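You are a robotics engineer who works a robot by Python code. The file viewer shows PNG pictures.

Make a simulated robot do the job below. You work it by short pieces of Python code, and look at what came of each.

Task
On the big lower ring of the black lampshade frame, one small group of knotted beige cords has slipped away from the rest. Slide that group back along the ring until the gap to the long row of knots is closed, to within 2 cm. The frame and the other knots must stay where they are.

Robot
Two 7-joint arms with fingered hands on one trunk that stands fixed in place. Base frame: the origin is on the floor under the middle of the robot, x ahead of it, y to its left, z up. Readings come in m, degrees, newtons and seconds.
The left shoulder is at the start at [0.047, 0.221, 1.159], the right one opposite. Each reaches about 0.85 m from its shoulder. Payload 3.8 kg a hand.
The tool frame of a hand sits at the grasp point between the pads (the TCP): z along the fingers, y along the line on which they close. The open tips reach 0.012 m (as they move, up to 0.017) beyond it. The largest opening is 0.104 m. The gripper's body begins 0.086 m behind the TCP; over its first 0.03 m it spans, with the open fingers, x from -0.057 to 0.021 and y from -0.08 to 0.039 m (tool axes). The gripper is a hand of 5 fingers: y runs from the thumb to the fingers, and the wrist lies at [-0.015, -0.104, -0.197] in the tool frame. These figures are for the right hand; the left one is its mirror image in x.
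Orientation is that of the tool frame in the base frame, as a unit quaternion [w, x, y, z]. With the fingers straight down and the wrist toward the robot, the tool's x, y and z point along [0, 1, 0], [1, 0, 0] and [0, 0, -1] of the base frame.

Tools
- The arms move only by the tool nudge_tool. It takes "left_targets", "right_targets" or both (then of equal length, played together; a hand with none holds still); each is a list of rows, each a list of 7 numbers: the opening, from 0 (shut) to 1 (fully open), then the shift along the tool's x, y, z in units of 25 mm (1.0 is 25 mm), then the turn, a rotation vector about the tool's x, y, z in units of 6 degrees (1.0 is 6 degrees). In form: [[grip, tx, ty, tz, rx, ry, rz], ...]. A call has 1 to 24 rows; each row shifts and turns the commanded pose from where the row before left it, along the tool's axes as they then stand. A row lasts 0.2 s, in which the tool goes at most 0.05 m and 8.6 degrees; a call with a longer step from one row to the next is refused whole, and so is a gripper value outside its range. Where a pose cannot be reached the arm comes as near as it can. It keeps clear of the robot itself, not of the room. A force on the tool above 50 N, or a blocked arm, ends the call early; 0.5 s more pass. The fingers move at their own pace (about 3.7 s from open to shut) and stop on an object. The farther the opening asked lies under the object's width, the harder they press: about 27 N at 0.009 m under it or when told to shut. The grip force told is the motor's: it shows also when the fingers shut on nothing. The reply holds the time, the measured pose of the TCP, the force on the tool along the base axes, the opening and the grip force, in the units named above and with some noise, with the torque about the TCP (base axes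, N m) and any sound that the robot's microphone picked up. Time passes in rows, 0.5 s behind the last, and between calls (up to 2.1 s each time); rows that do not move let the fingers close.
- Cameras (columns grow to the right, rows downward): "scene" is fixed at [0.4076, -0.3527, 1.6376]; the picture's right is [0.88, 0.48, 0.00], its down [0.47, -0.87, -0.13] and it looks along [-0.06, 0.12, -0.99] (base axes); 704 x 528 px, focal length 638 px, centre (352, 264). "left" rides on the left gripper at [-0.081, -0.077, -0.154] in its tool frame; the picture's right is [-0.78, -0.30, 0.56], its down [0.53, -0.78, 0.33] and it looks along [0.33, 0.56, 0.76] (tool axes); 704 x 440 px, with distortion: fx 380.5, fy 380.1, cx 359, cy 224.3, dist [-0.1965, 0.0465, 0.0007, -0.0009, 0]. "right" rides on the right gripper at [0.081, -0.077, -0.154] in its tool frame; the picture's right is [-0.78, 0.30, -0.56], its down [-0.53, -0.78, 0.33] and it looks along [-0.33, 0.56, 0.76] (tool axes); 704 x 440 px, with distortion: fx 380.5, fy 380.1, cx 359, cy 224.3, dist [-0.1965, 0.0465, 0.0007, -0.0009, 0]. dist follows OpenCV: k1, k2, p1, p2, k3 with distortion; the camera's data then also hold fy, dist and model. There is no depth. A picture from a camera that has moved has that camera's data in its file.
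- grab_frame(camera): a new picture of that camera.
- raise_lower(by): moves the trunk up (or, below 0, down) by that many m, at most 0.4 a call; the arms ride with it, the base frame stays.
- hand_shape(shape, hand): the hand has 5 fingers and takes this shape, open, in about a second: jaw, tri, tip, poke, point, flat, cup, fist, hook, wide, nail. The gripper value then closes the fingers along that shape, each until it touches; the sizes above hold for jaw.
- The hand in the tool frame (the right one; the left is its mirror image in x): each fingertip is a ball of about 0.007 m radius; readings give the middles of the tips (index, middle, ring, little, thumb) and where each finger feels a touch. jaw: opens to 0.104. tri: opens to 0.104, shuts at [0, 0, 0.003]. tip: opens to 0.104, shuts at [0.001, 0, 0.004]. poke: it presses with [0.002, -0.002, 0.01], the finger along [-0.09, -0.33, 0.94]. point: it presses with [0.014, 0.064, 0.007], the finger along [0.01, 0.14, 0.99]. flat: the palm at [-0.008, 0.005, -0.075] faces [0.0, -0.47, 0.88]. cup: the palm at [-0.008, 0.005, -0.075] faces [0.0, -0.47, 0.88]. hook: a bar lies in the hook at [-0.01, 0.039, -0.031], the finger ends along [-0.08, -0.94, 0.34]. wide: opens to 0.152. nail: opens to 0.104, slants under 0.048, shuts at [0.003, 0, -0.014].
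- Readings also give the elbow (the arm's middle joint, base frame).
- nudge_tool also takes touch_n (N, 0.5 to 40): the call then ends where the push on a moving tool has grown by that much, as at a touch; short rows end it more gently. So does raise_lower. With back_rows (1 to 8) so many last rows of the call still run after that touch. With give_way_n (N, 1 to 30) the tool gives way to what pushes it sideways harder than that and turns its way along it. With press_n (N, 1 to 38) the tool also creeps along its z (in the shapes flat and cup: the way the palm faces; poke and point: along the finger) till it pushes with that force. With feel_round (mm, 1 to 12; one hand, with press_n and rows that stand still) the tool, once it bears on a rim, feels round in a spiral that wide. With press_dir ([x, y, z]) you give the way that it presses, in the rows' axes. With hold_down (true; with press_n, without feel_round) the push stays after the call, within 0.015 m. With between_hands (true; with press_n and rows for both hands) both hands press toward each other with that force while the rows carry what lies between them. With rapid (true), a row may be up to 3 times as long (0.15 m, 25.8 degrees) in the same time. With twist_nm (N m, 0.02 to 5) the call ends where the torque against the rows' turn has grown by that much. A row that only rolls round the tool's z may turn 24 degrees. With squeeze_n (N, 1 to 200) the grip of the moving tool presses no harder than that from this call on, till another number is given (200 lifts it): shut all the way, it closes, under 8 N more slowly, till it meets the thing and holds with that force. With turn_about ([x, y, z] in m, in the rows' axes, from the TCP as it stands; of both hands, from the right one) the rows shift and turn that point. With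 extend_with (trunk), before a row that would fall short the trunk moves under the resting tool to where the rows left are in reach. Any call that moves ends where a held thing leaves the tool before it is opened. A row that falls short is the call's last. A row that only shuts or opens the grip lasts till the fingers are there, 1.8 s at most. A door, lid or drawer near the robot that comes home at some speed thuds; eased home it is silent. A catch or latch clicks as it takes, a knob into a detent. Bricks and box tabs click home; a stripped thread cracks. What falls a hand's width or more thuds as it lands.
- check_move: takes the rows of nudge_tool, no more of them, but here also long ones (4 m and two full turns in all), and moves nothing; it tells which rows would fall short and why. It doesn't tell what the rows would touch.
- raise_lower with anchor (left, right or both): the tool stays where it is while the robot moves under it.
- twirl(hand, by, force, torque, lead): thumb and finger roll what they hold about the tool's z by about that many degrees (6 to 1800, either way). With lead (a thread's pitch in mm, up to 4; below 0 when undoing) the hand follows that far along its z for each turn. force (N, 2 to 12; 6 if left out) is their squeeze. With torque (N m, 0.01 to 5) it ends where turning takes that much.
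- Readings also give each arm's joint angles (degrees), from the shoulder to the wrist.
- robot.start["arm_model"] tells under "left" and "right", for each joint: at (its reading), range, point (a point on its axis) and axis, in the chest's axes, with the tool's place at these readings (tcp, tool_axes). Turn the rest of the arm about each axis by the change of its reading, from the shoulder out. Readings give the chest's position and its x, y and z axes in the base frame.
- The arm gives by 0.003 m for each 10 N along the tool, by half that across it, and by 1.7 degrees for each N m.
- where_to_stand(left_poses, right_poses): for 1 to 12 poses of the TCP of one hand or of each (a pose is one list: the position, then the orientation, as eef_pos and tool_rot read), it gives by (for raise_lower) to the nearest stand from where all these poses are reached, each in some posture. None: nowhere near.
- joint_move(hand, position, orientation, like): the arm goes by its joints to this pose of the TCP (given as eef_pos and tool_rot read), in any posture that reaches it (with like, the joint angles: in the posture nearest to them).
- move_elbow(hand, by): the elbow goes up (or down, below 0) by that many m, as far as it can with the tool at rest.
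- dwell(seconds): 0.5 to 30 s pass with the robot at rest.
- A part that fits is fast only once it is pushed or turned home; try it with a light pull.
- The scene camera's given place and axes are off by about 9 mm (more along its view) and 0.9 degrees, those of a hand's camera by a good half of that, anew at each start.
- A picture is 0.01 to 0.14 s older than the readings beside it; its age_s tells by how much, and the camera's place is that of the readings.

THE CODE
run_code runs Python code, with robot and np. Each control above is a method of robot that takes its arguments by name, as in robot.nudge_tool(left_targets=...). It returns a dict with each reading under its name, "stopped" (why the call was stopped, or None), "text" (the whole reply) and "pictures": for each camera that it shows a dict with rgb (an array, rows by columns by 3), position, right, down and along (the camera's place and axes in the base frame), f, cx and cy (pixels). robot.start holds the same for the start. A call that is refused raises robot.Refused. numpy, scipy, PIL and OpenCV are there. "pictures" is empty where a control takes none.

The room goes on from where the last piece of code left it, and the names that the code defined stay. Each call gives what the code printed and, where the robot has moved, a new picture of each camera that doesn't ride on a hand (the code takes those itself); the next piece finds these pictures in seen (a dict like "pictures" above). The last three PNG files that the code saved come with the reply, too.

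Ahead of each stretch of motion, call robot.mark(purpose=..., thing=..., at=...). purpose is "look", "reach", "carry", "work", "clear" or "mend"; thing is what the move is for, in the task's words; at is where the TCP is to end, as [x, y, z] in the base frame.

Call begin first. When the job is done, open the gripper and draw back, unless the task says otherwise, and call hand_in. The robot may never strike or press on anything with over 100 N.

Request:
begin()

```text
The code runs in /workdir/runs/start0.
time_s: 0.0
left_eef_pos: [0.4901, -0.0866, 1.0603]
left_tool_rot: [0.001, 0.708, 0.706, 0.0]
left_contact_force: [-0.9, 0.6, 0.4]
left_ft_torque: [0.01, 0.0, -0.01]
left_grip_width: 0.1034
left_grip_force: 0.0
left_shape: jaw
left_fingertips: [[-0.0056, 0.0579, 0.0029], [0.011, 0.0589, 0.0033], [0.0282, 0.0597, -0.0002], [0.0433, 0.0566, -0.0189], [-0.0008, -0.0591, 0.0022]]
left_joint angles: [105.0, 11.4, -81.7, 96.6, -118.4, 94.9, -98.2]
left_elbow: [0.3358, 0.2534, 1.2]
right_eef_pos: [0.3375, -0.3913, 0.9789]
right_tool_rot: [0.0, 0.707, 0.707, 0.0]
right_contact_force: [1.0, -0.1, 0.2]
right_ft_torque: [0.01, -0.03, -0.02]
right_grip_width: 0.1038
right_grip_force: 0.0
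right_shape: jaw
right_fingertips: [[0.0062, 0.0569, 0.0037], [-0.0107, 0.06, 0.0033], [-0.0279, 0.0594, 0.0001], [-0.043, 0.057, -0.0186], [0.0009, -0.0587, 0.0019]]
right_joint angles: [-15.5, 41.1, 50.2, 141.2, 61.8, -96.1, 8.6]
right_elbow: [-0.0175, -0.4283, 0.9626]
trunk travel left (down, up): [-0.236, 0.22]
chest position: [0.0068, 0.0005, 1.164]
chest axes: [[0.9918, -0.0004, -0.1278], [0.0004, 1.0, 0.0001], [0.1278, -0.0002, 0.9918]]
at 0 s; pictures: scene
```

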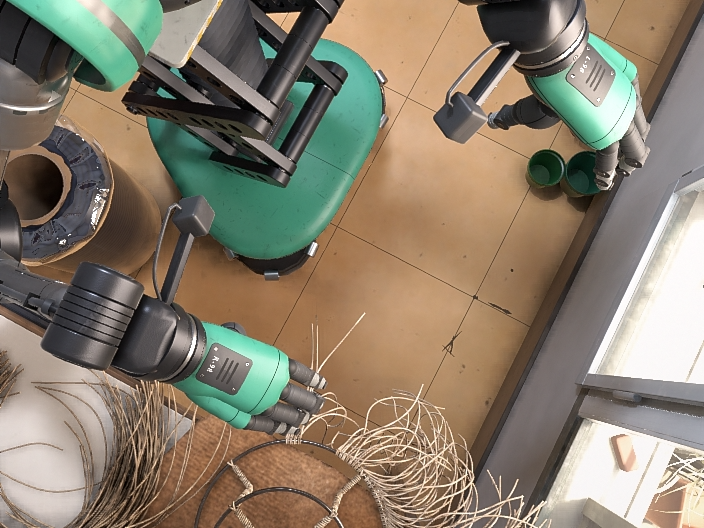

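```python
from PIL import Image
import json
print(robot.start.keys())
P={}
for c in ['scene','left','right']:
    r=robot.grab_frame(camera=c)
    p=r['pictures'][c]; P[c]=p
    print(c,{k:v for k,v in p.items() if k!='rgb'})
    Image.fromarray(p['rgb']).save(f'{c}0.png')
im=Image.fromarray(P['scene']['rgb']).crop((170,300,570,528)).resize((1600,912),Image.LANCZOS); im.save('crop.png')
print(robot.start['arm_model'])
```

```text
dict_keys(['stopped', 'text', 'time_s', 'left_eef_pos', 'left_tool_rot', 'left_contact_force', 'left_ft_torque', 'left_grip_width', 'left_grip_force', 'left_shape', 'left_fingertips', 'left_joint angles', 'left_elbow', 'right_eef_pos', 'right_tool_rot', 'right_contact_force', 'right_ft_torque', 'right_grip_width', 'right_grip_force', 'right_shape', 'right_fingertips', 'right_joint angles', 'right_elbow', 'trunk travel left (down, up)', 'chest position', 'chest axes', 'pictures', 'arm_model'])
scene {'position': array([ 0.4076, -0.3527,  1.6376]), 'right': array([0.8789, 0.477 , 0.    ]), 'down': array([ 0.4727, -0.8709, -0.1345]), 'along': array([-0.0642,  0.1182, -0.9909]), 'f': 637.7, 'cx': 352.0, 'cy': 264.0, 'age_s': 0.027}
left {'position': array([ 0.4133, -0.1681,  1.2142]), 'right': array([-0.2972, -0.7756, -0.5568]), 'down': array([-0.776 ,  0.5359, -0.3325]), 'along': array([ 0.5564,  0.3332, -0.7612]), 'f': 380.5, 'cx': 359.0, 'cy': 224.3, 'fy': 380.1, 'dist': array([-0.1965,  0.0465,  0.0007, -0.0009,  0.    ]), 'model': 'radial', 'age_s': 0.056}
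right {'position': array([ 0.262 , -0.3111,  1.1337]), 'right': array([ 0.2972, -0.7757,  0.5569]), 'down': array([-0.7771, -0.5353, -0.3309]), 'along': array([ 0.5548, -0.3345, -0.7618]), 'f': 380.5, 'cx': 359.0, 'cy': 224.3, 'fy': 380.1, 'dist': array([-0.1965,  0.0465,  0.0007, -0.0009,  0.    ]), 'model': 'radial', 'age_s': 0.053}
{'left': {'at': [104.98, 11.41, -81.65, 96.62, -118.39, 94.89, -98.22], 'range': [[-66.0, 170.0], [-23.0, 147.0], [-147.0, 147.0], [2.0, 144.0], [-164.0, 164.0], [-115.0, 115.0], [-172.0, 172.0]], 'point': [[0.0397, 0.1522, 0.0002], [0.0397, 0.2212, 0.0002], [0.1227, 0.2386, 0.0224], [0.3207, 0.2503, 0.0799], [0.3534, 0.1493, 0.1049], [0.3626, -0.0706, 0.1406], [0.4011, -0.0707, 0.1013]], 'axis': [[0.0, -1.0, 0.0001], [-0.2587, 0.0001, 0.966], [-0.9469, -0.1978, -0.2536], [0.2837, -0.1424, -0.9483], [-0.0413, 0.9862, -0.1605], [0.7079, 0.1422, 0.6918], [-0.699, 0.0007, 0.7151]], 'slides': [False, False, False, False, False, False, False], 'tcp': [0.4914, -0.0858, -0.0416], 'tool_axes': [[0.001, 1.0, 0.0], [0.9918, -0.001, 0.1279], [0.1279, -0.0001, -0.9918]]}, 'right': {'at': [-15.54, 41.13, 50.24, 141.15, 61.76, -96.13, 8.63], 'range': [[-66.0, 170.0], [-23.0, 147.0], [-147.0, 147.0], [2.0, 144.0], [-164.0, 164.0], [-115.0, 115.0], [-172.0, 172.0]], 'point': [[0.0397, -0.152, 0.0003], [0.0397, -0.221, 0.0003], [0.0221, -0.2786, -0.0633], [0.0031, -0.4302, -0.2023], [0.0826, -0.4401, -0.1284], [0.2228, -0.4068, 0.0419], [0.2612, -0.4069, 0.0026]], 'axis': [[0.0, -1.0, 0.0001], [-0.9635, 0.0, 0.2677], [-0.2017, -0.6578, -0.7257], [-0.6281, -0.4817, 0.6111], [0.6285, 0.1491, 0.7634], [0.107, -0.9887, 0.105], [0.699, -0.0004, -0.7152]], 'slides': [False, False, False, False, False, False, False], 'tcp': [0.3516, -0.3919, -0.1404], 'tool_axes':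 [[0.0004, 1.0, -0.0001], [0.9918, -0.0003, 0.1278], [0.1278, -0.0002, -0.9918]]}}
at 0 s; pictures: left0.png, right0.png, crop.png
```

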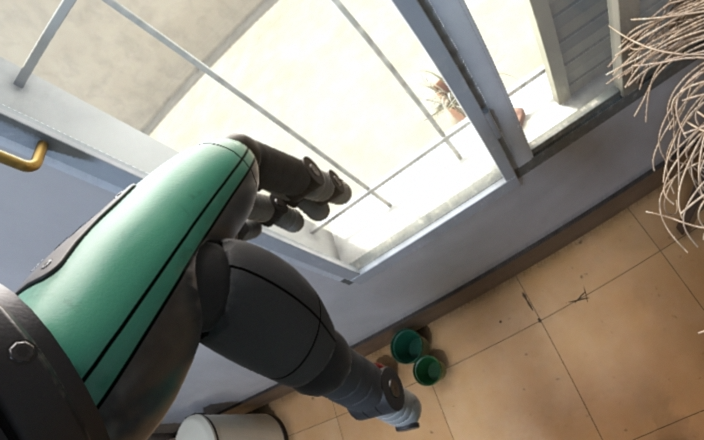

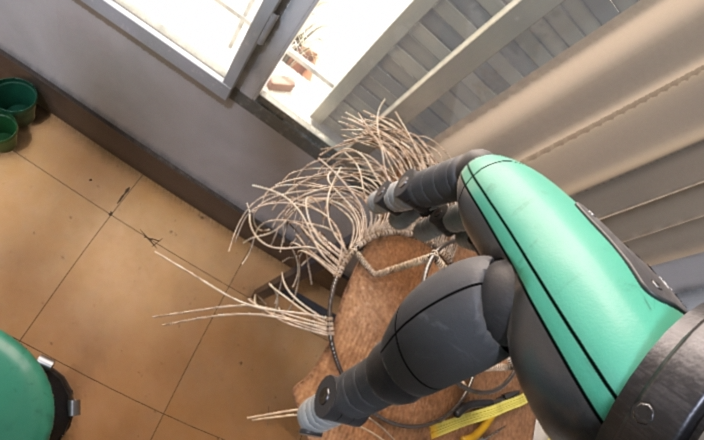

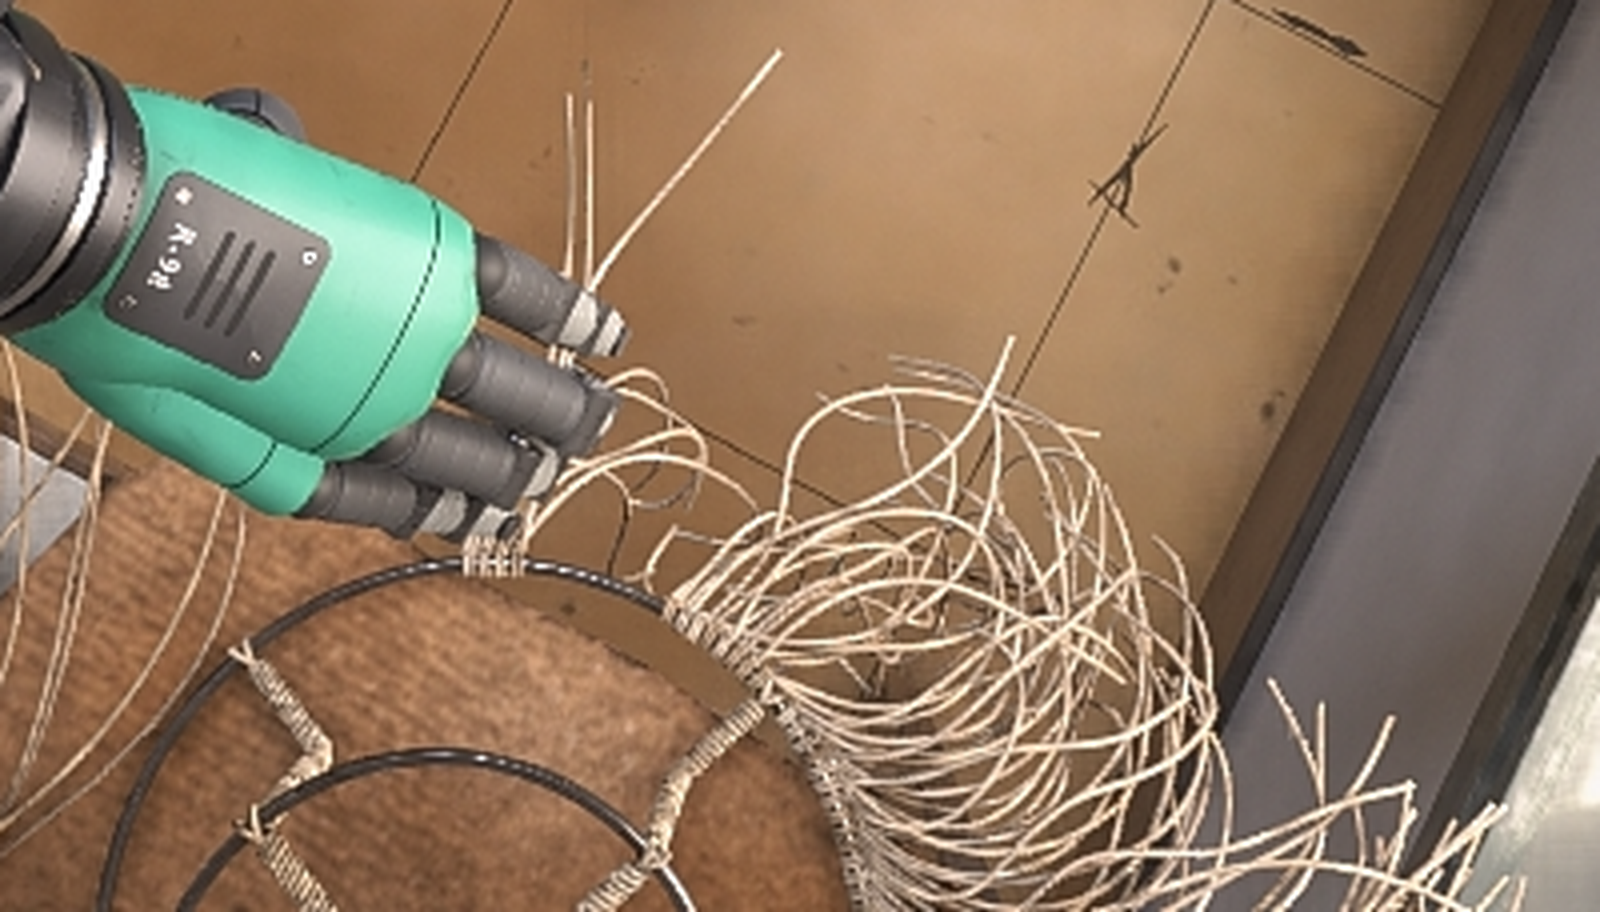

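```python
import cv2
def crop(p,box,s,name):
    im=Image.fromarray(p['rgb']).crop(box); im=im.resize((im.width*s,im.height*s),Image.BICUBIC); im.save(name)
crop(P['right'],(230,180,560,440),4,'c1.png')
crop(P['scene'],(180,400,420,528),6,'c2.png')
crop(P['scene'],(0,300,300,528),4,'c3.png')
```

```text
at 0 s; pictures: c1.png, c2.png, c3.png
```

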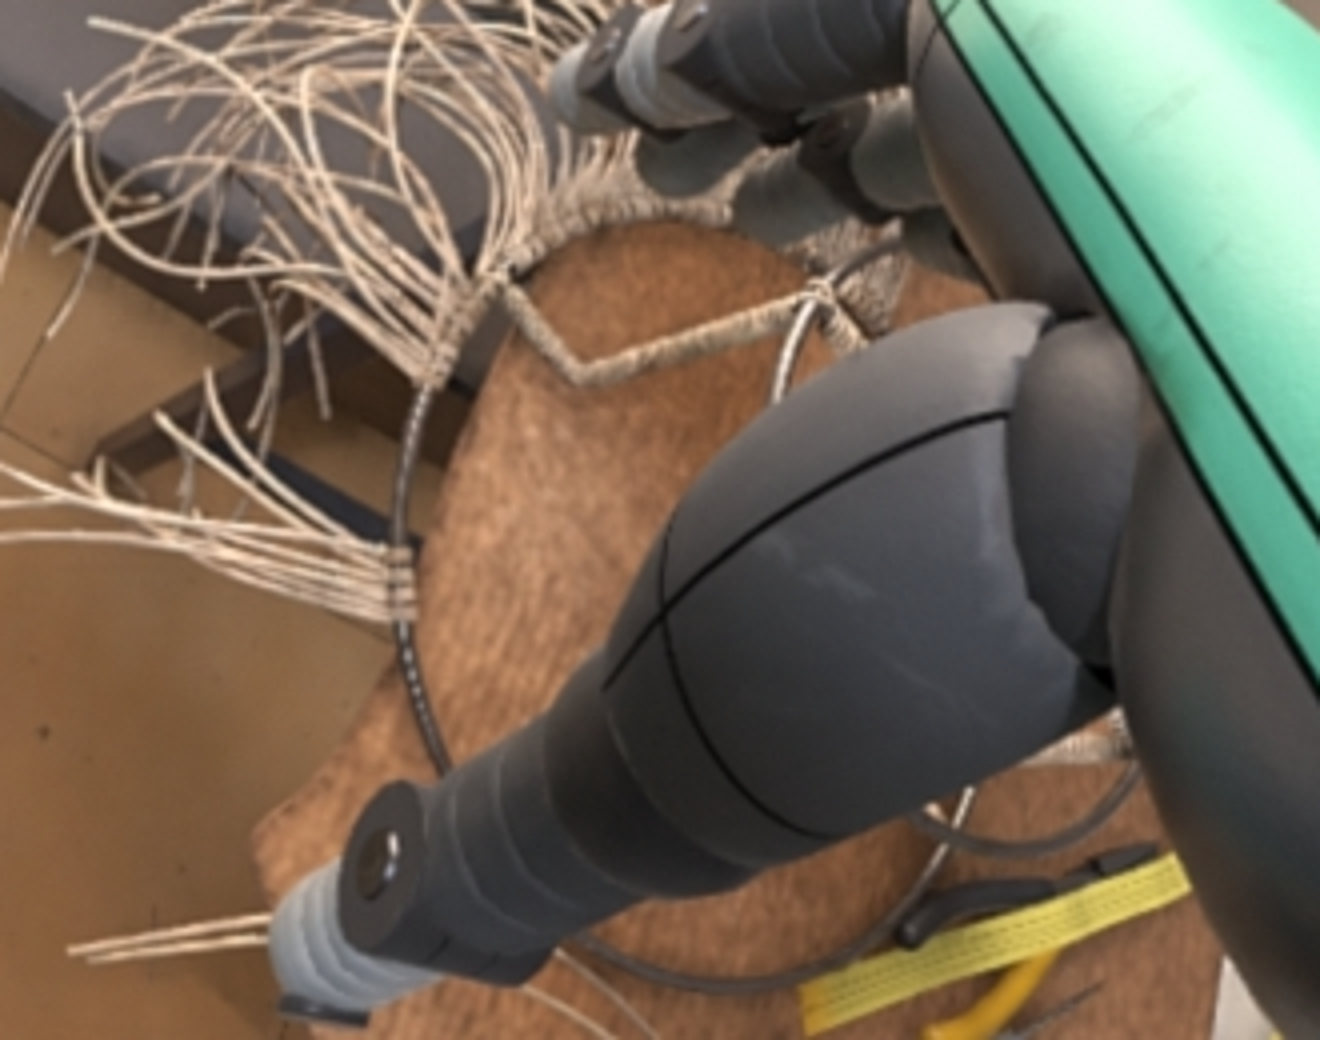

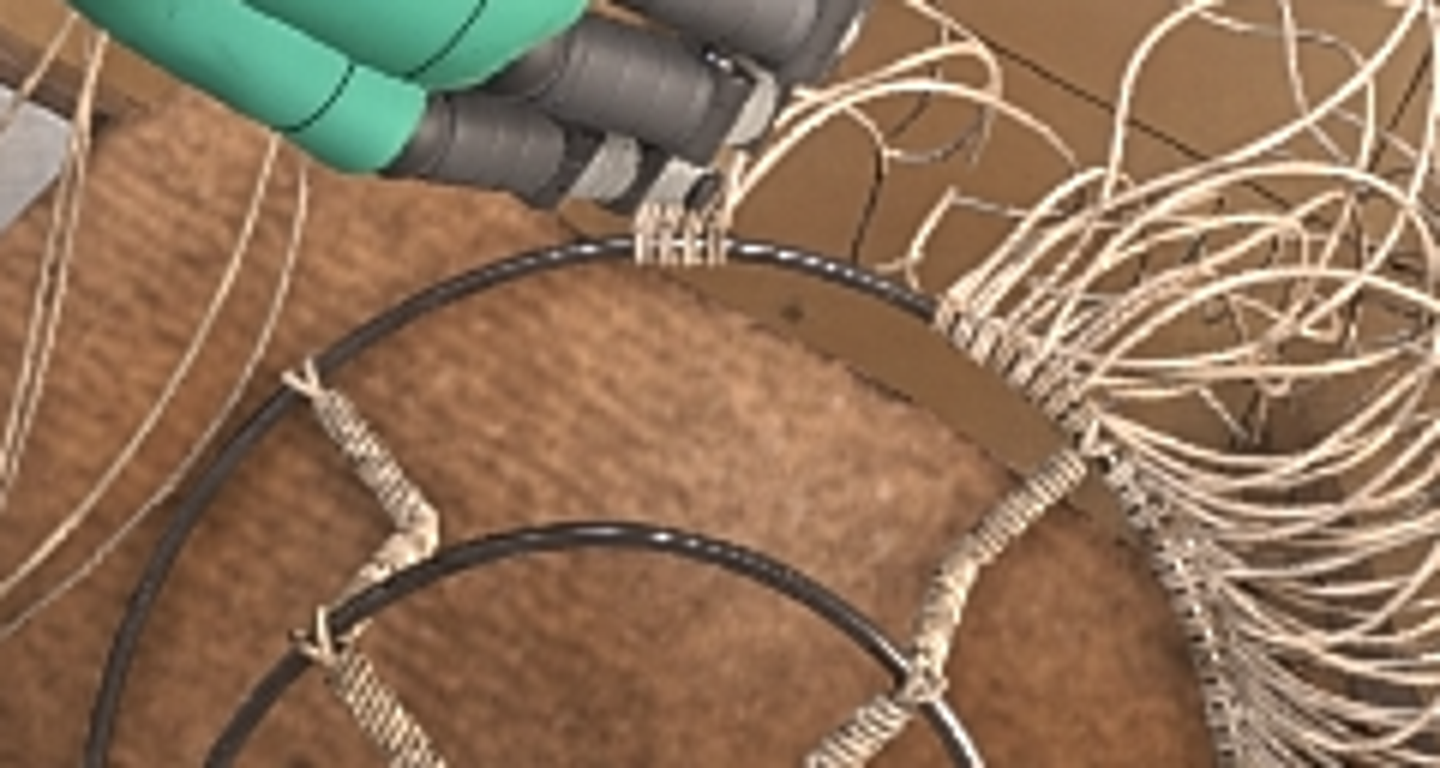

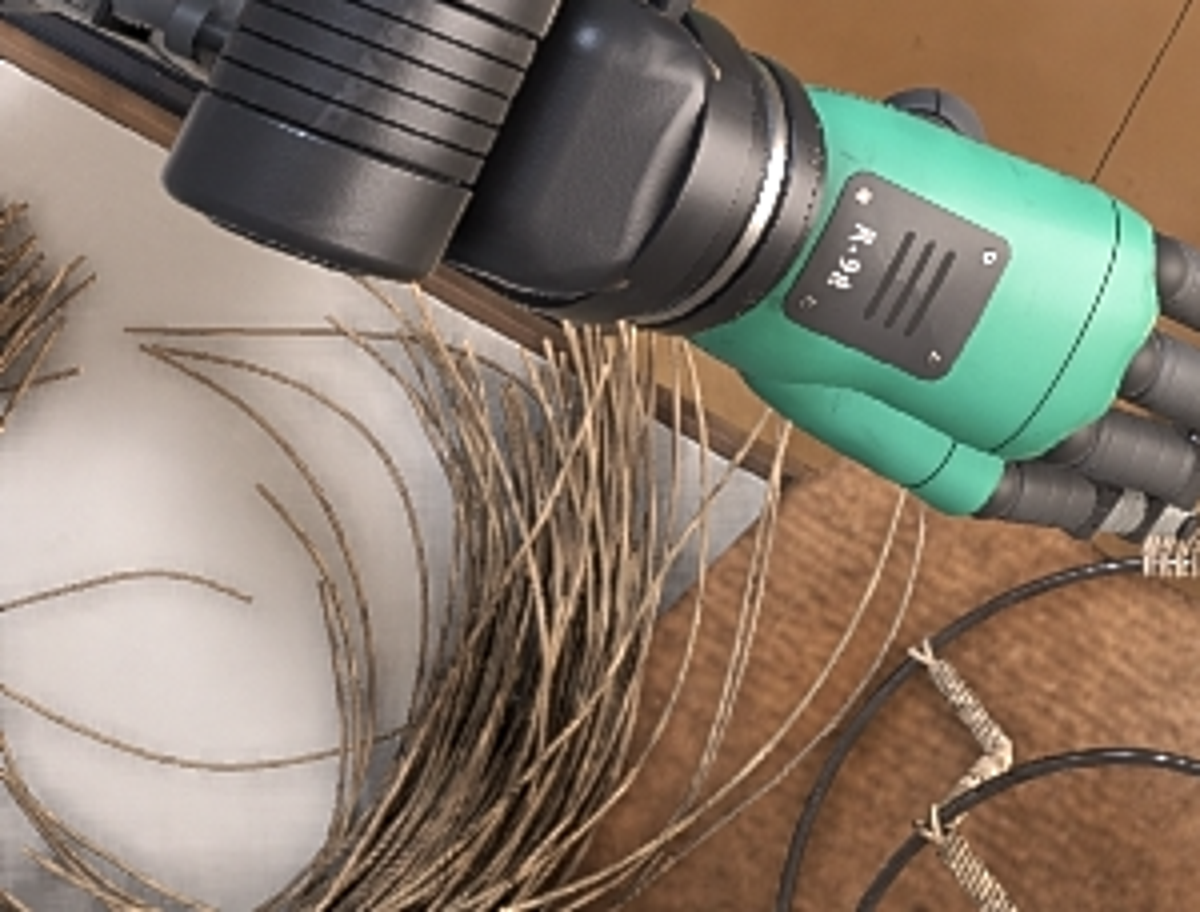

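```python
def ray(p,u,v):
    if 'dist' in p:
        K=np.array([[p['f'],0,p['cx']],[0,p['fy'],p['cy']],[0,0,1]])
        x,y=cv2.undistortPointsIter(np.array([[[u,v]]],float),K,np.array(p['dist']),None,None,(3,100,1e-10))[0,0]
    else: x,y=(u-p['cx'])/p['f'],(v-p['cy'])/p['f']
    d=p['along']+x*p['right']+y*p['down']; return np.array(p['position']),d/np.linalg.norm(d)
def proj(p,X):
    X=np.atleast_2d(X)-p['position']; c=np.stack([X@p['right'],X@p['down'],X@p['along']],1)
    if 'dist' in p:
        K=np.array([[p['f'],0,p['cx']],[0,p['fy'],p['cy']],[0,0,1]])
        return cv2.projectPoints(c,np.zeros(3),np.zeros(3),K,np.array(p['dist']))[0][:,0]
    return c[:,:2]/c[:,2:]*p['f']+[p['cx'],p['cy']]
def tri(rs):
    A=sum(np.eye(3)-np.outer(d,d) for o,d in rs); b=sum((np.eye(3)-np.outer(d,d))@o for o,d in rs)
    X=np.linalg.solve(A,b); return X,[np.linalg.norm(np.cross(X-o,d)) for o,d in rs]
def onz(p,u,v,z):
    o,d=ray(p,u,v); return o+d*(z-o[2])/d[2]
np.set_printoptions(precision=4,suppress=True)
pts={'group':((293.7,441.2),(330,326.2)),'rowend':((336.7,452),(336.2,277)),'spoke':((362,473.3),(354.2,248.7)),'kink':((339,494),(375,273.7)),'up':((333.7,514.7),(435,253.7)),
'tip1':((365,313),(155,252)),'tip2':((312.5,324),(163,324)),'tip3':((317.5,325),(153,317)),'floorX':((452,345),(152,240)),'floorc':((474,297),(111,213))}
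for k,(a,b) in pts.items():
    print(k,tri([ray(P['scene'],*a),ray(P['right'],*b)]))
```

```text
group (array([ 0.3982, -0.495 ,  0.7478]), [np.float64(0.00326935496763179), np.float64(0.0032693549676318487)])
rowend (array([ 0.4558, -0.4791,  0.7503]), [np.float64(0.003221011119760863), np.float64(0.0032210111197607458)])
spoke (array([ 0.4985, -0.4853,  0.7582]), [np.float64(0.003920275910882265), np.float64(0.00392027591088221)])
kink (array([ 0.4842, -0.5239,  0.7583]), [np.float64(0.0032752486911489954), np.float64(0.0032752486911490557)])
up (array([ 0.4809, -0.5261,  0.8648]), [np.float64(0.0033047564442066604), np.float64(0.003304756444206627)])
tip1 (array([ 0.398 , -0.2887,  0.6721]), [np.float64(0.005115121875316964), np.float64(0.005115121875317039)])
tip2 (array([ 0.3348, -0.3407,  0.6346]), [np.float64(0.00540391562045198), np.float64(0.00540391562045198)])
tip3 (array([ 0.3407, -0.3324,  0.6058]), [np.float64(0.011022504478242025), np.float64(0.011022504478242118)])
floorX (array([ 0.6266, -0.2171, -0.0136]), [np.float64(0.0006817151218589025), np.float64(0.0006817151218588435)])
floorc (array([ 0.6126, -0.0881,  0.0421]), [np.float64(0.0017791258768691375), np.float64(0.0017791258768690824)])
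at 0 s; pictures: none, as the robot has not moved
```

```python
from scipy.optimize import least_squares
S=np.array([(95,750),(115,660),(165,560),(225,465),(285,395),(370,330),(450,288),(540,258),(620,246),(760,252),(850,277),(930,308),(1092,445),(1165,560),(1212,700)])/6+[180,400]-0.5
Rr=np.array([(422,400),(408,460),(400,520),(403,640),(418,710),(442,770),(580,945),(650,977),(730,987),(800,977),(880,935),(935,870),(968,795),(520,268)])/4+[230,180]-0.5
def circ(X):
    A=np.c_[2*X[:,:2],np.ones(len(X))]; s=np.linalg.lstsq(A,(X[:,:2]**2).sum(1),rcond=None)[0]; r=np.sqrt(s[2]+s[0]**2+s[1]**2)
    return s[:2],r,np.std(np.linalg.norm(X[:,:2]-s[:2],axis=1))
for z in [0.72,0.73,0.74,0.75,0.76,0.77]:
    print(z,circ(np.array([onz(P['scene'],*q,z) for q in S])),circ(np.array([onz(P['right'],*q,z) for q in Rr])))
for nm,q in dict(g0=(180+637/6,441),g1=(180+727/6,441.3),re=(336.7,452),sp1=(180+303/6,400+378/6),sp2=(362,473.3),e1=(180+560/6,400+220/6),e2=(180+1000/6,400+460/6),corner=(180+180/6,400+90/6)).items():
    print(nm,onz(P['scene'],*q,0.75))
print(robot.start['text'])
```

```text
0.72 (array([ 0.4534, -0.6173]), np.float64(0.1302158576071711), np.float64(0.00048071547154933955)) (array([ 0.4711, -0.6305]), np.float64(0.14048086755715053), np.float64(0.0008102113350526481))
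0.73 (array([ 0.4529, -0.6144]), np.float64(0.12879676587213004), np.float64(0.0004754766368550425)) (array([ 0.4661, -0.6228]), np.float64(0.13708514922122667), np.float64(0.0007906268212732762))
0.74 (array([ 0.4524, -0.6115]), np.float64(0.12737767413709417), np.float64(0.00047023780216073544)) (array([ 0.461 , -0.6151]), np.float64(0.13368943088530438), np.float64(0.0007710423074939021))
0.75 (array([ 0.4519, -0.6087]), np.float64(0.12595858240205104), np.float64(0.00046499896746643)) (array([ 0.456 , -0.6074]), np.float64(0.1302937125493819), np.float64(0.000751457793714527))
0.76 (array([ 0.4514, -0.6058]), np.float64(0.12453949066701384), np.float64(0.0004597601327721199)) (array([ 0.4509, -0.5997]), np.float64(0.12689799421345505), np.float64(0.0007318732799351491))
0.77 (array([ 0.4509, -0.6029]), np.float64(0.12312039893197485), np.float64(0.00045452129807781747)) (array([ 0.4459, -0.5919]), np.float64(0.12350227587753652), np.float64(0.0007122887661557925))
g0 [ 0.3871 -0.5018  0.75  ]
g1 [ 0.4052 -0.4925  0.75  ]
re [ 0.4542 -0.4819  0.75  ]
sp1 [ 0.3353 -0.5628  0.75  ]
sp2 [ 0.4974 -0.49    0.75  ]
e1 [ 0.369  -0.5052  0.75  ]
e2 [ 0.4814 -0.5037  0.75  ]
corner [ 0.2792 -0.5213  0.75  ]
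time_s: 0.0
left_eef_pos: [0.4901, -0.0866, 1.0603]
left_tool_rot: [0.001, 0.708, 0.706, 0.0]
left_contact_force: [-0.9, 0.6, 0.4]
left_ft_torque: [0.01, 0.0, -0.01]
left_grip_width: 0.1034
left_grip_force: 0.0
left_shape: jaw
left_fingertips: [[-0.0056, 0.0579, 0.0029], [0.011, 0.0589, 0.0033], [0.0282, 0.0597, -0.0002], [0.0433, 0.0566, -0.0189], [-0.0008, -0.0591, 0.0022]]
left_joint angles: [105.0, 11.4, -81.7, 96.6, -118.4, 94.9, -98.2]
left_elbow: [0.3358, 0.2534, 1.2]
right_eef_pos: [0.3375, -0.3913, 0.9789]
right_tool_rot: [0.0, 0.707, 0.707, 0.0]
right_contact_force: [1.0, -0.1, 0.2]
right_ft_torque: [0.01, -0.03, -0.02]
right_grip_width: 0.1038
right_grip_force: 0.0
right_shape: jaw
right_fingertips: [[0.0062, 0.0569, 0.0037], [-0.0107, 0.06, 0.0033], [-0.0279, 0.0594, 0.0001], [-0.043, 0.057, -0.0186], [0.0009, -0.0587, 0.0019]]
right_joint angles: [-15.5, 41.1, 50.2, 141.2, 61.8, -96.1, 8.6]
right_elbow: [-0.0175, -0.4283, 0.9626]
trunk travel left (down, up): [-0.236, 0.22]
chest position: [0.0068, 0.0005, 1.164]
chest axes: [[0.9918, -0.0004, -0.1278], [0.0004, 1.0, 0.0001], [0.1278, -0.0002, 0.9918]]
at 0 s; pictures: none, as the robot has not moved
```

```python
from scipy.spatial.transform import Rotation as Rot, Slerp
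def avg(c,n=6):
    ps=[robot.grab_frame(camera=c)['pictures'][c] for i in range(n)]
    p=dict(ps[-1]); p['rgb']=np.mean([q['rgb'].astype(float) for q in ps],0).round().astype(np.uint8)
    for k in ['position','right','down','along']: p[k]=np.mean([q[k] for q in ps],0)
    return p
S0=avg('scene'); R0=avg('right')
crop(R0,(140,220,380,370),6,'c1.png'); crop(S0,(260,380,380,490),10,'c2.png')
def q2R(q): return Rot.from_quat([q[1],q[2],q[3],q[0]]).as_matrix()
def R2q(R): q=Rot.from_matrix(R).as_quat(); return [q[3],q[0],q[1],q[2]]
def ori(yaw,tilt=0,pitch=0):
    y=np.array([np.cos(np.radians(yaw)),np.sin(np.radians(yaw)),0]); z=np.array([0,0,-1.]); R=np.stack([np.cross(y,z),y,z],1)
    return R@Rot.from_euler('y',-tilt,degrees=True).as_matrix()@Rot.from_euler('x',-pitch,degrees=True).as_matrix()
print(ori(26,25,10))
for pos,R in [([0.38,-0.50,0.76],ori(26,25,10)),([0.43,-0.48,0.76],ori(10,25,10))]:
    print(robot.where_to_stand(right_poses=[list(pos)+R2q(R)])['text'])
for pos,R in [([0.452,-0.52,0.87],ori(-60,0,45)),([0.42,-0.525,0.87],ori(-60,0,60)),([0.47,-0.48,0.77],ori(-60,0,45))]:
    print(robot.where_to_stand(left_poses=[list(pos)+R2q(R)])['text'])
```

```text
[[-0.3973  0.853   0.3385]
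 [ 0.8146  0.4977 -0.298 ]
 [-0.4226  0.1574 -0.8925]]
by: 0.0
by: 0.0
by: None
by: None
by: None
at 0 s; pictures: scene, c1.png, c2.png
```

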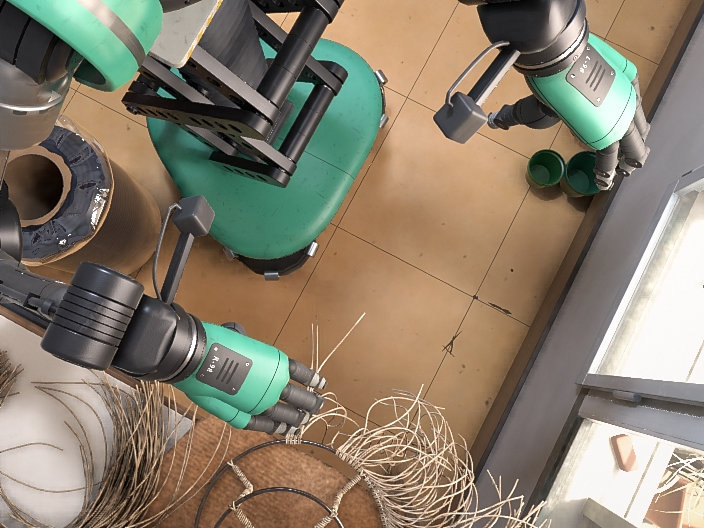

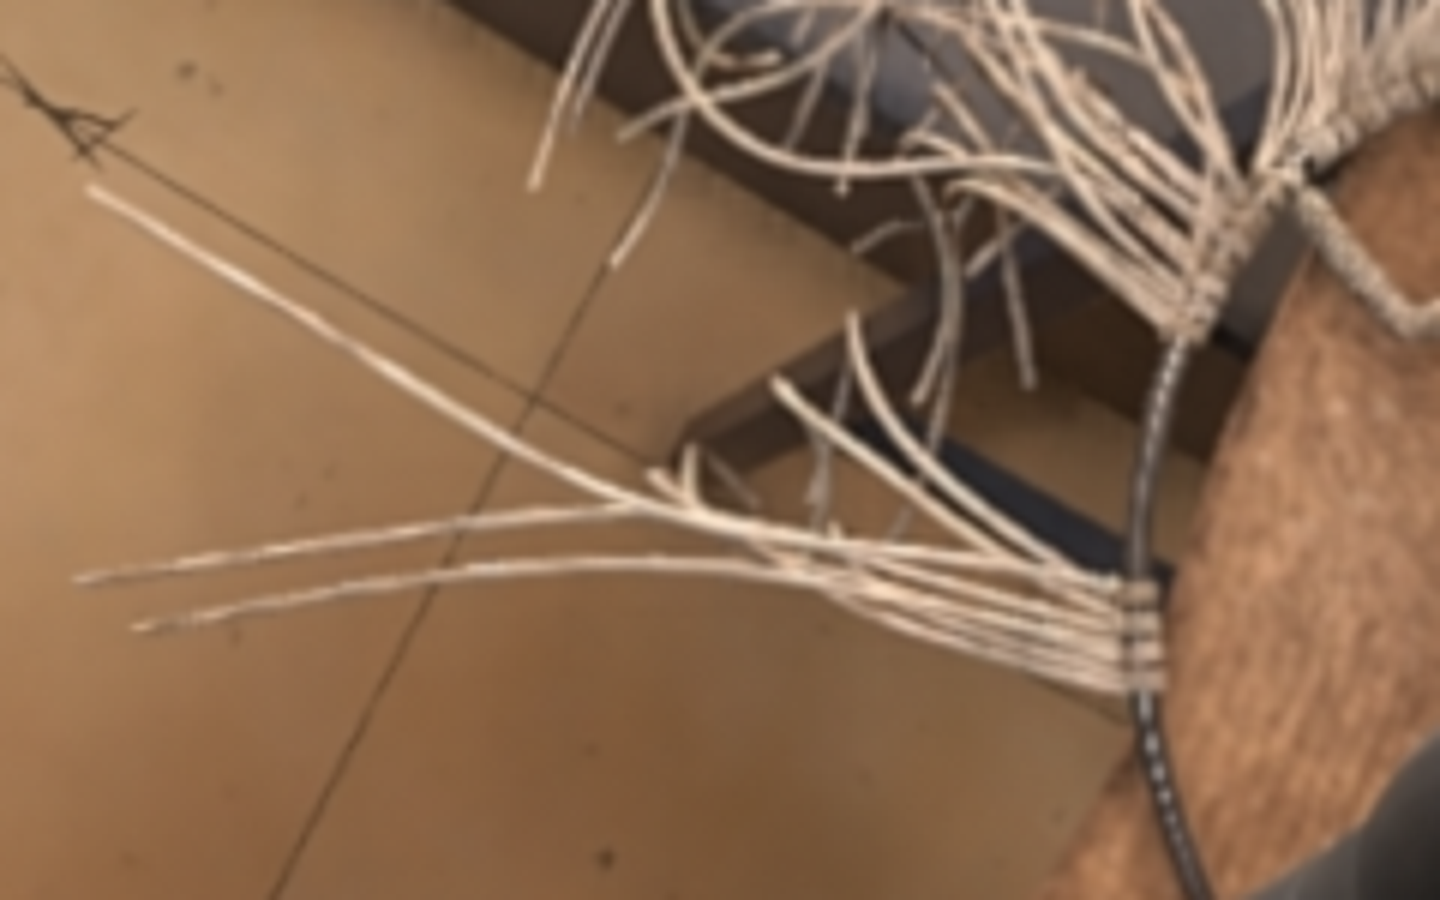

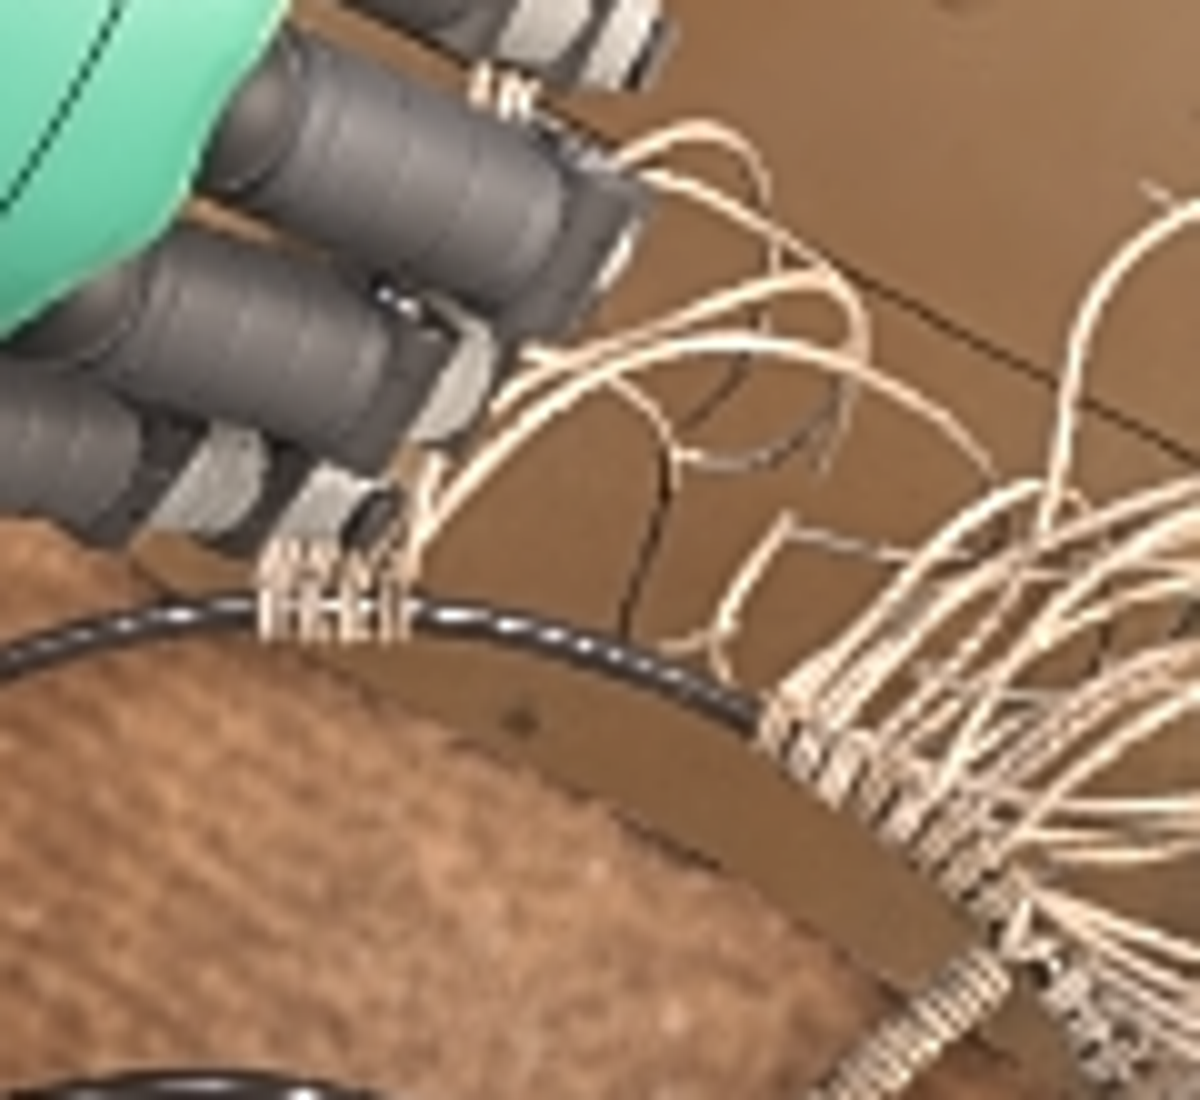

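```python
st=robot.start
cmd={'p':np.array(st['right_eef_pos']),'R':q2R(st['right_tool_rot'])}
def rows_from(poses,grip=1.0,start=None):
    p,R=(cmd['p'],cmd['R']) if start is None else start
    rows=[]
    for p2,R2 in poses:
        rows.append([grip]+list(R.T@(p2-p)/0.025)+list(Rot.from_matrix(R.T@R2).as_rotvec(degrees=True)/6)); p,R=p2,R2
    return [[float(x) for x in r] for r in rows]
def line(p2,R2,n,ease=True):
    sl=Slerp([0,1],Rot.from_matrix([cmd['R'],R2])); out=[]
    for i in range(1,n+1):
        t=i/n
        if ease: t=0.5*t+0.5*(3*t*t-2*t**3)
        out.append((cmd['p']+(np.array(p2)-cmd['p'])*t,sl(min(t,1)).as_matrix()))
    return out
def show(r):
    print('\n'.join(l for l in r['text'].split('\n') if not l.startswith('left') and not l.startswith('chest')))
def go(poses,**kw):
    r=robot.nudge_tool(right_targets=rows_from(poses),**kw)
    if r['stopped']: cmd['p']=np.array(r['right_eef_pos']); cmd['R']=q2R(r['right_tool_rot'])
    else: cmd['p'],cmd['R']=poses[-1]
    show(r); print('stopped',r['stopped'],'cmd',cmd['p']); return r
C=np.array([0.452,-0.606])
def polar(th,r,z): return np.array([C[0]+r*np.cos(np.radians(th)),C[1]+r*np.sin(np.radians(th)),z])
pre=polar(130,0.142,0.80); Rpre=ori(28,27,10)
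path=line(pre,Rpre,10)
print(pre); print(robot.check_move(right_targets=rows_from(path+[(polar(130,0.135,0.755),Rpre),(polar(102,0.135,0.755),ori(12,27,10))]))['text'])
U=np.array([(220,755),(270,685),(370,595),(470,552),(590,533),(700,545),(800,585),(880,645),(965,745)])/6+[180,400]
print(circ(np.array([onz(S0,*q,0.865) for q in U])))
```

```text
[ 0.3607 -0.4972  0.8   ]
every row is in reach
right fingertips at the last pose, as now bent (base frame): [[0.479, -0.454, 0.76], [0.483, -0.469, 0.767], [0.486, -0.483, 0.778], [0.481, -0.489, 0.801], [0.369, -0.492, 0.745]]
(array([ 0.4495, -0.6072]), np.float64(0.0839337158565419), np.float64(0.00025276038682329246))
at 0 s; pictures: scene
```

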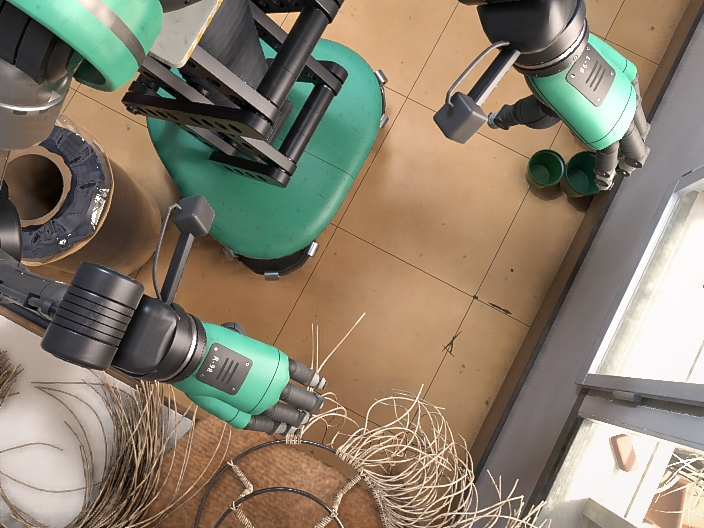

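```python
robot.mark(purpose='reach',thing='small group of knotted beige cords',at=[float(x) for x in polar(129,0.135,0.76)])
r=robot.hand_shape(shape='poke',hand='right'); show(r)
S1=avg('scene',3); R1=avg('right',3)
r=go(path)
S2=avg('scene',3); R2=avg('right',4)
crop(R1,(0,0,704,440),2,'c1.png'); crop(S1,(180,300,480,528),4,'c2.png'); crop(R2,(0,0,704,440),2,'c3.png')
```

```text
time_s: 1.6
right_eef_pos: [0.3375, -0.3912, 0.9789]
right_tool_rot: [0.0, 0.707, 0.707, 0.0]
right_contact_force: [0.0, 0.4, -0.7]
right_ft_torque: [-0.02, 0.01, -0.04]
right_grip_width: 0.0
right_grip_force: 0.1
right_shape: poke
right_fingertips: [[0.0021, 0.0067, 0.005], [-0.0098, -0.0036, -0.0457], [-0.0257, -0.0066, -0.05], [-0.0381, -0.0095, -0.0556], [0.0113, 0.0014, -0.0391]]
right_joint angles: [-15.6, 41.1, 50.3, 141.2, 61.8, -96.1, 8.6]
right_elbow: [-0.0175, -0.4283, 0.9626]
trunk travel left (down, up): [-0.236, 0.22]
time_s: 4.1
right_eef_pos: [0.3612, -0.4976, 0.8009]
right_tool_rot: [0.244, 0.483, 0.84, -0.047]
right_contact_force: [0.8, -0.6, -0.6]
right_ft_torque: [-0.02, -0.06, 0.01]
right_grip_width: 0.0
right_grip_force: 0.1
right_shape: poke
right_fingertips: [[0.0026, -0.0005, 0.0028], [-0.0089, -0.0042, -0.0471], [-0.0245, -0.0066, -0.0552], [-0.0371, -0.0075, -0.0618], [0.0058, -0.0022, -0.0407]]
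right_joint angles: [-29.4, 25.2, 43.1, 116.1, 68.8, -51.5, -69.5]
right_elbow: [-0.0923, -0.3629, 0.9441]
right joints allow a turn about the tool's z of: [50.0, -280.0]
trunk travel left (down, up): [-0.236, 0.22]
stopped None cmd [ 0.3607 -0.4972  0.8   ]
at 4 s; pictures: scene, c1.png, c2.png, c3.png
```

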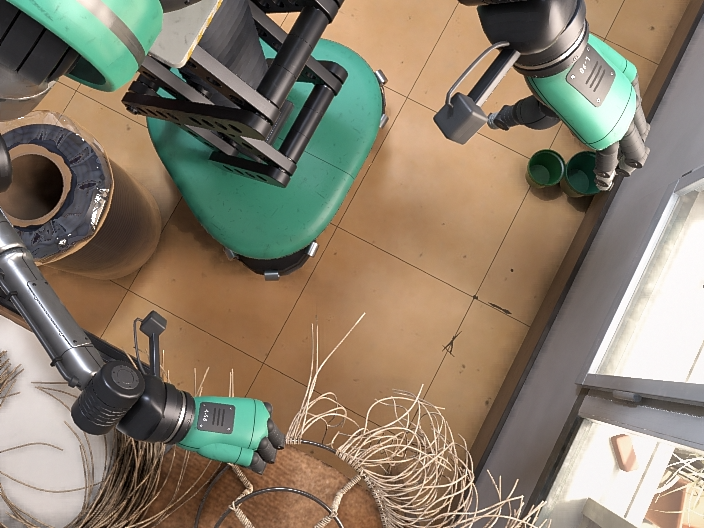

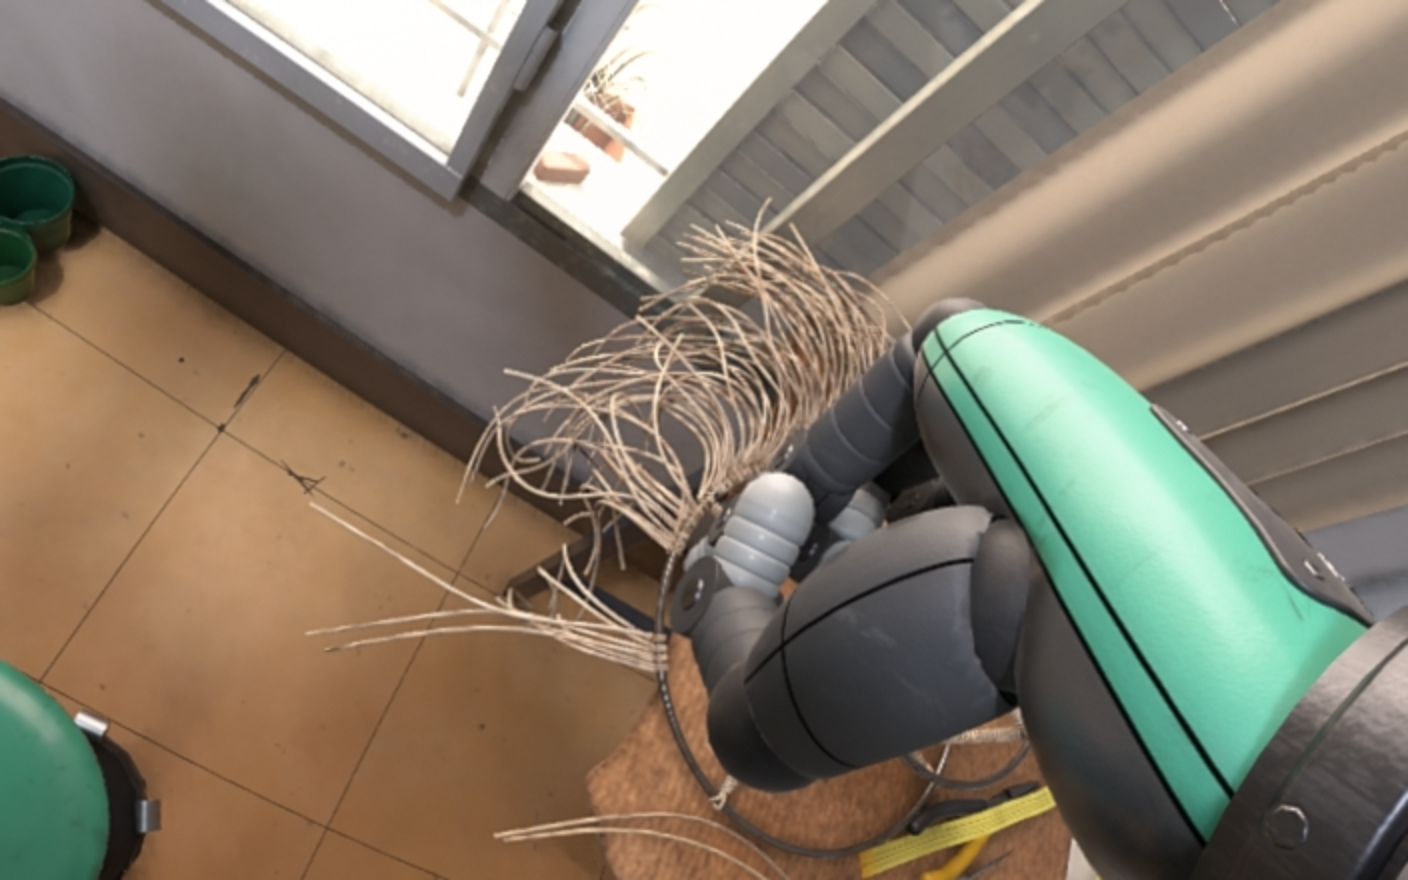

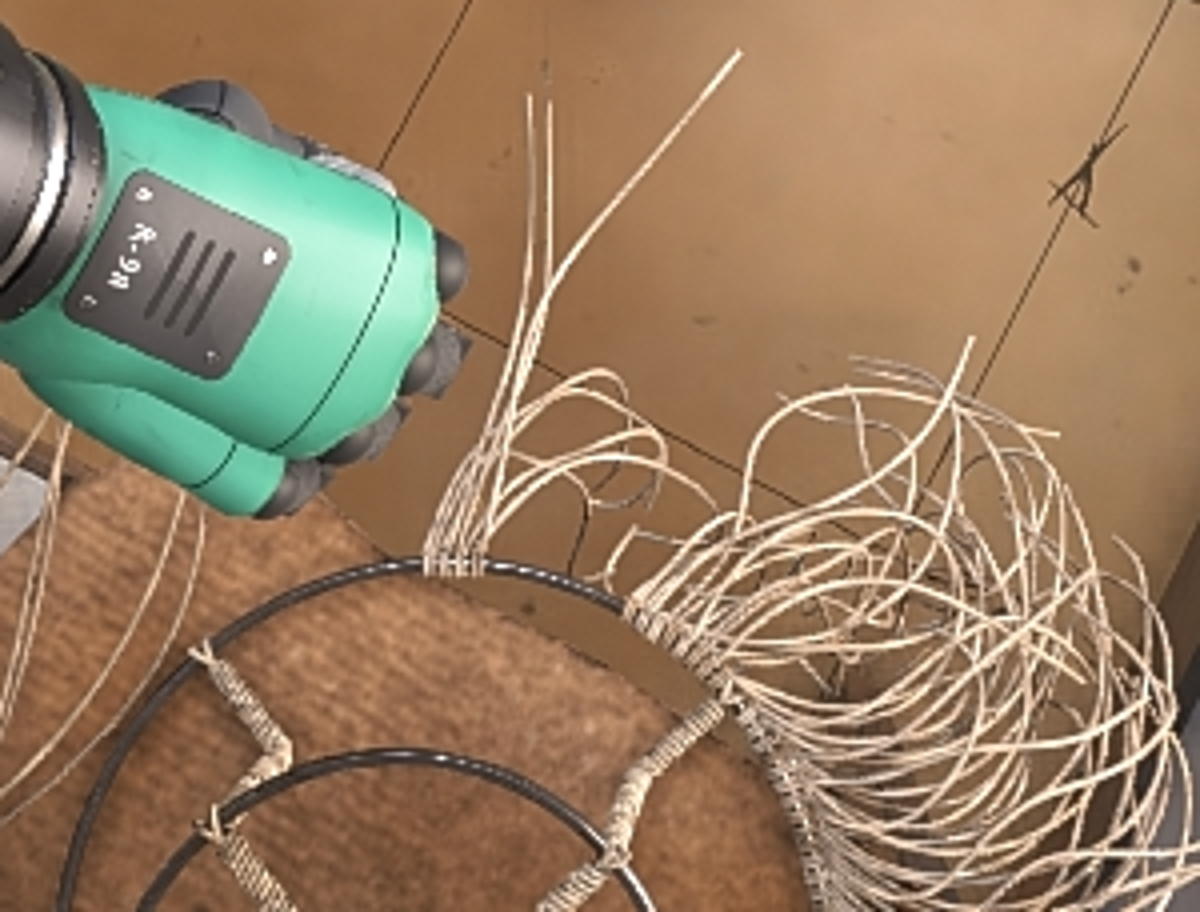

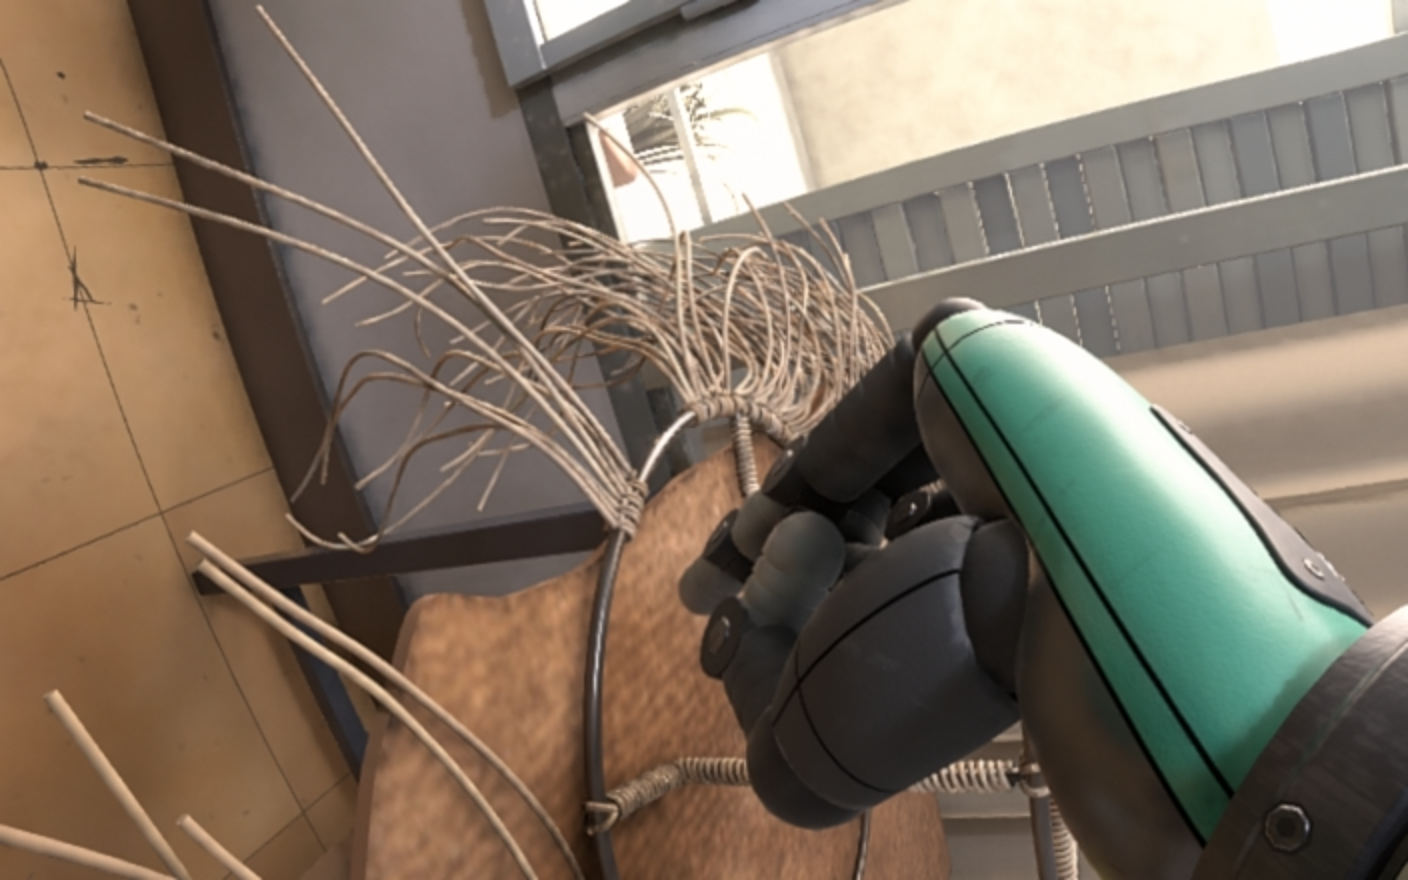

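```python
crop(R2,(250,180,410,320),8,'c1.png'); crop(R2,(260,320,560,440),5,'c2.png'); crop(R1,(300,230,540,440),6,'c3.png')
print({k:v for k,v in R2.items() if k!='rgb'})
tipc=np.array(r['right_eef_pos'])+q2R(r['right_tool_rot'])@np.array(r['right_fingertips'][0]); print(tipc,proj(R2,tipc))
```

```text
{'position': array([ 0.2085, -0.427 ,  0.8868]), 'right': array([ 0.3654, -0.2805,  0.8876]), 'down': array([-0.3058, -0.9368, -0.1701]), 'along': array([ 0.8791, -0.2093, -0.4281]), 'f': 380.5, 'cx': 359.0, 'cy': 224.3, 'fy': 380.1, 'dist': array([-0.1965,  0.0465,  0.0007, -0.0009,  0.    ]), 'model': 'radial', 'age_s': 0.04}
[ 0.3607 -0.4967  0.7972] [[350.141 293.038]]
at 4 s; pictures: c1.png, c2.png, c3.png
```

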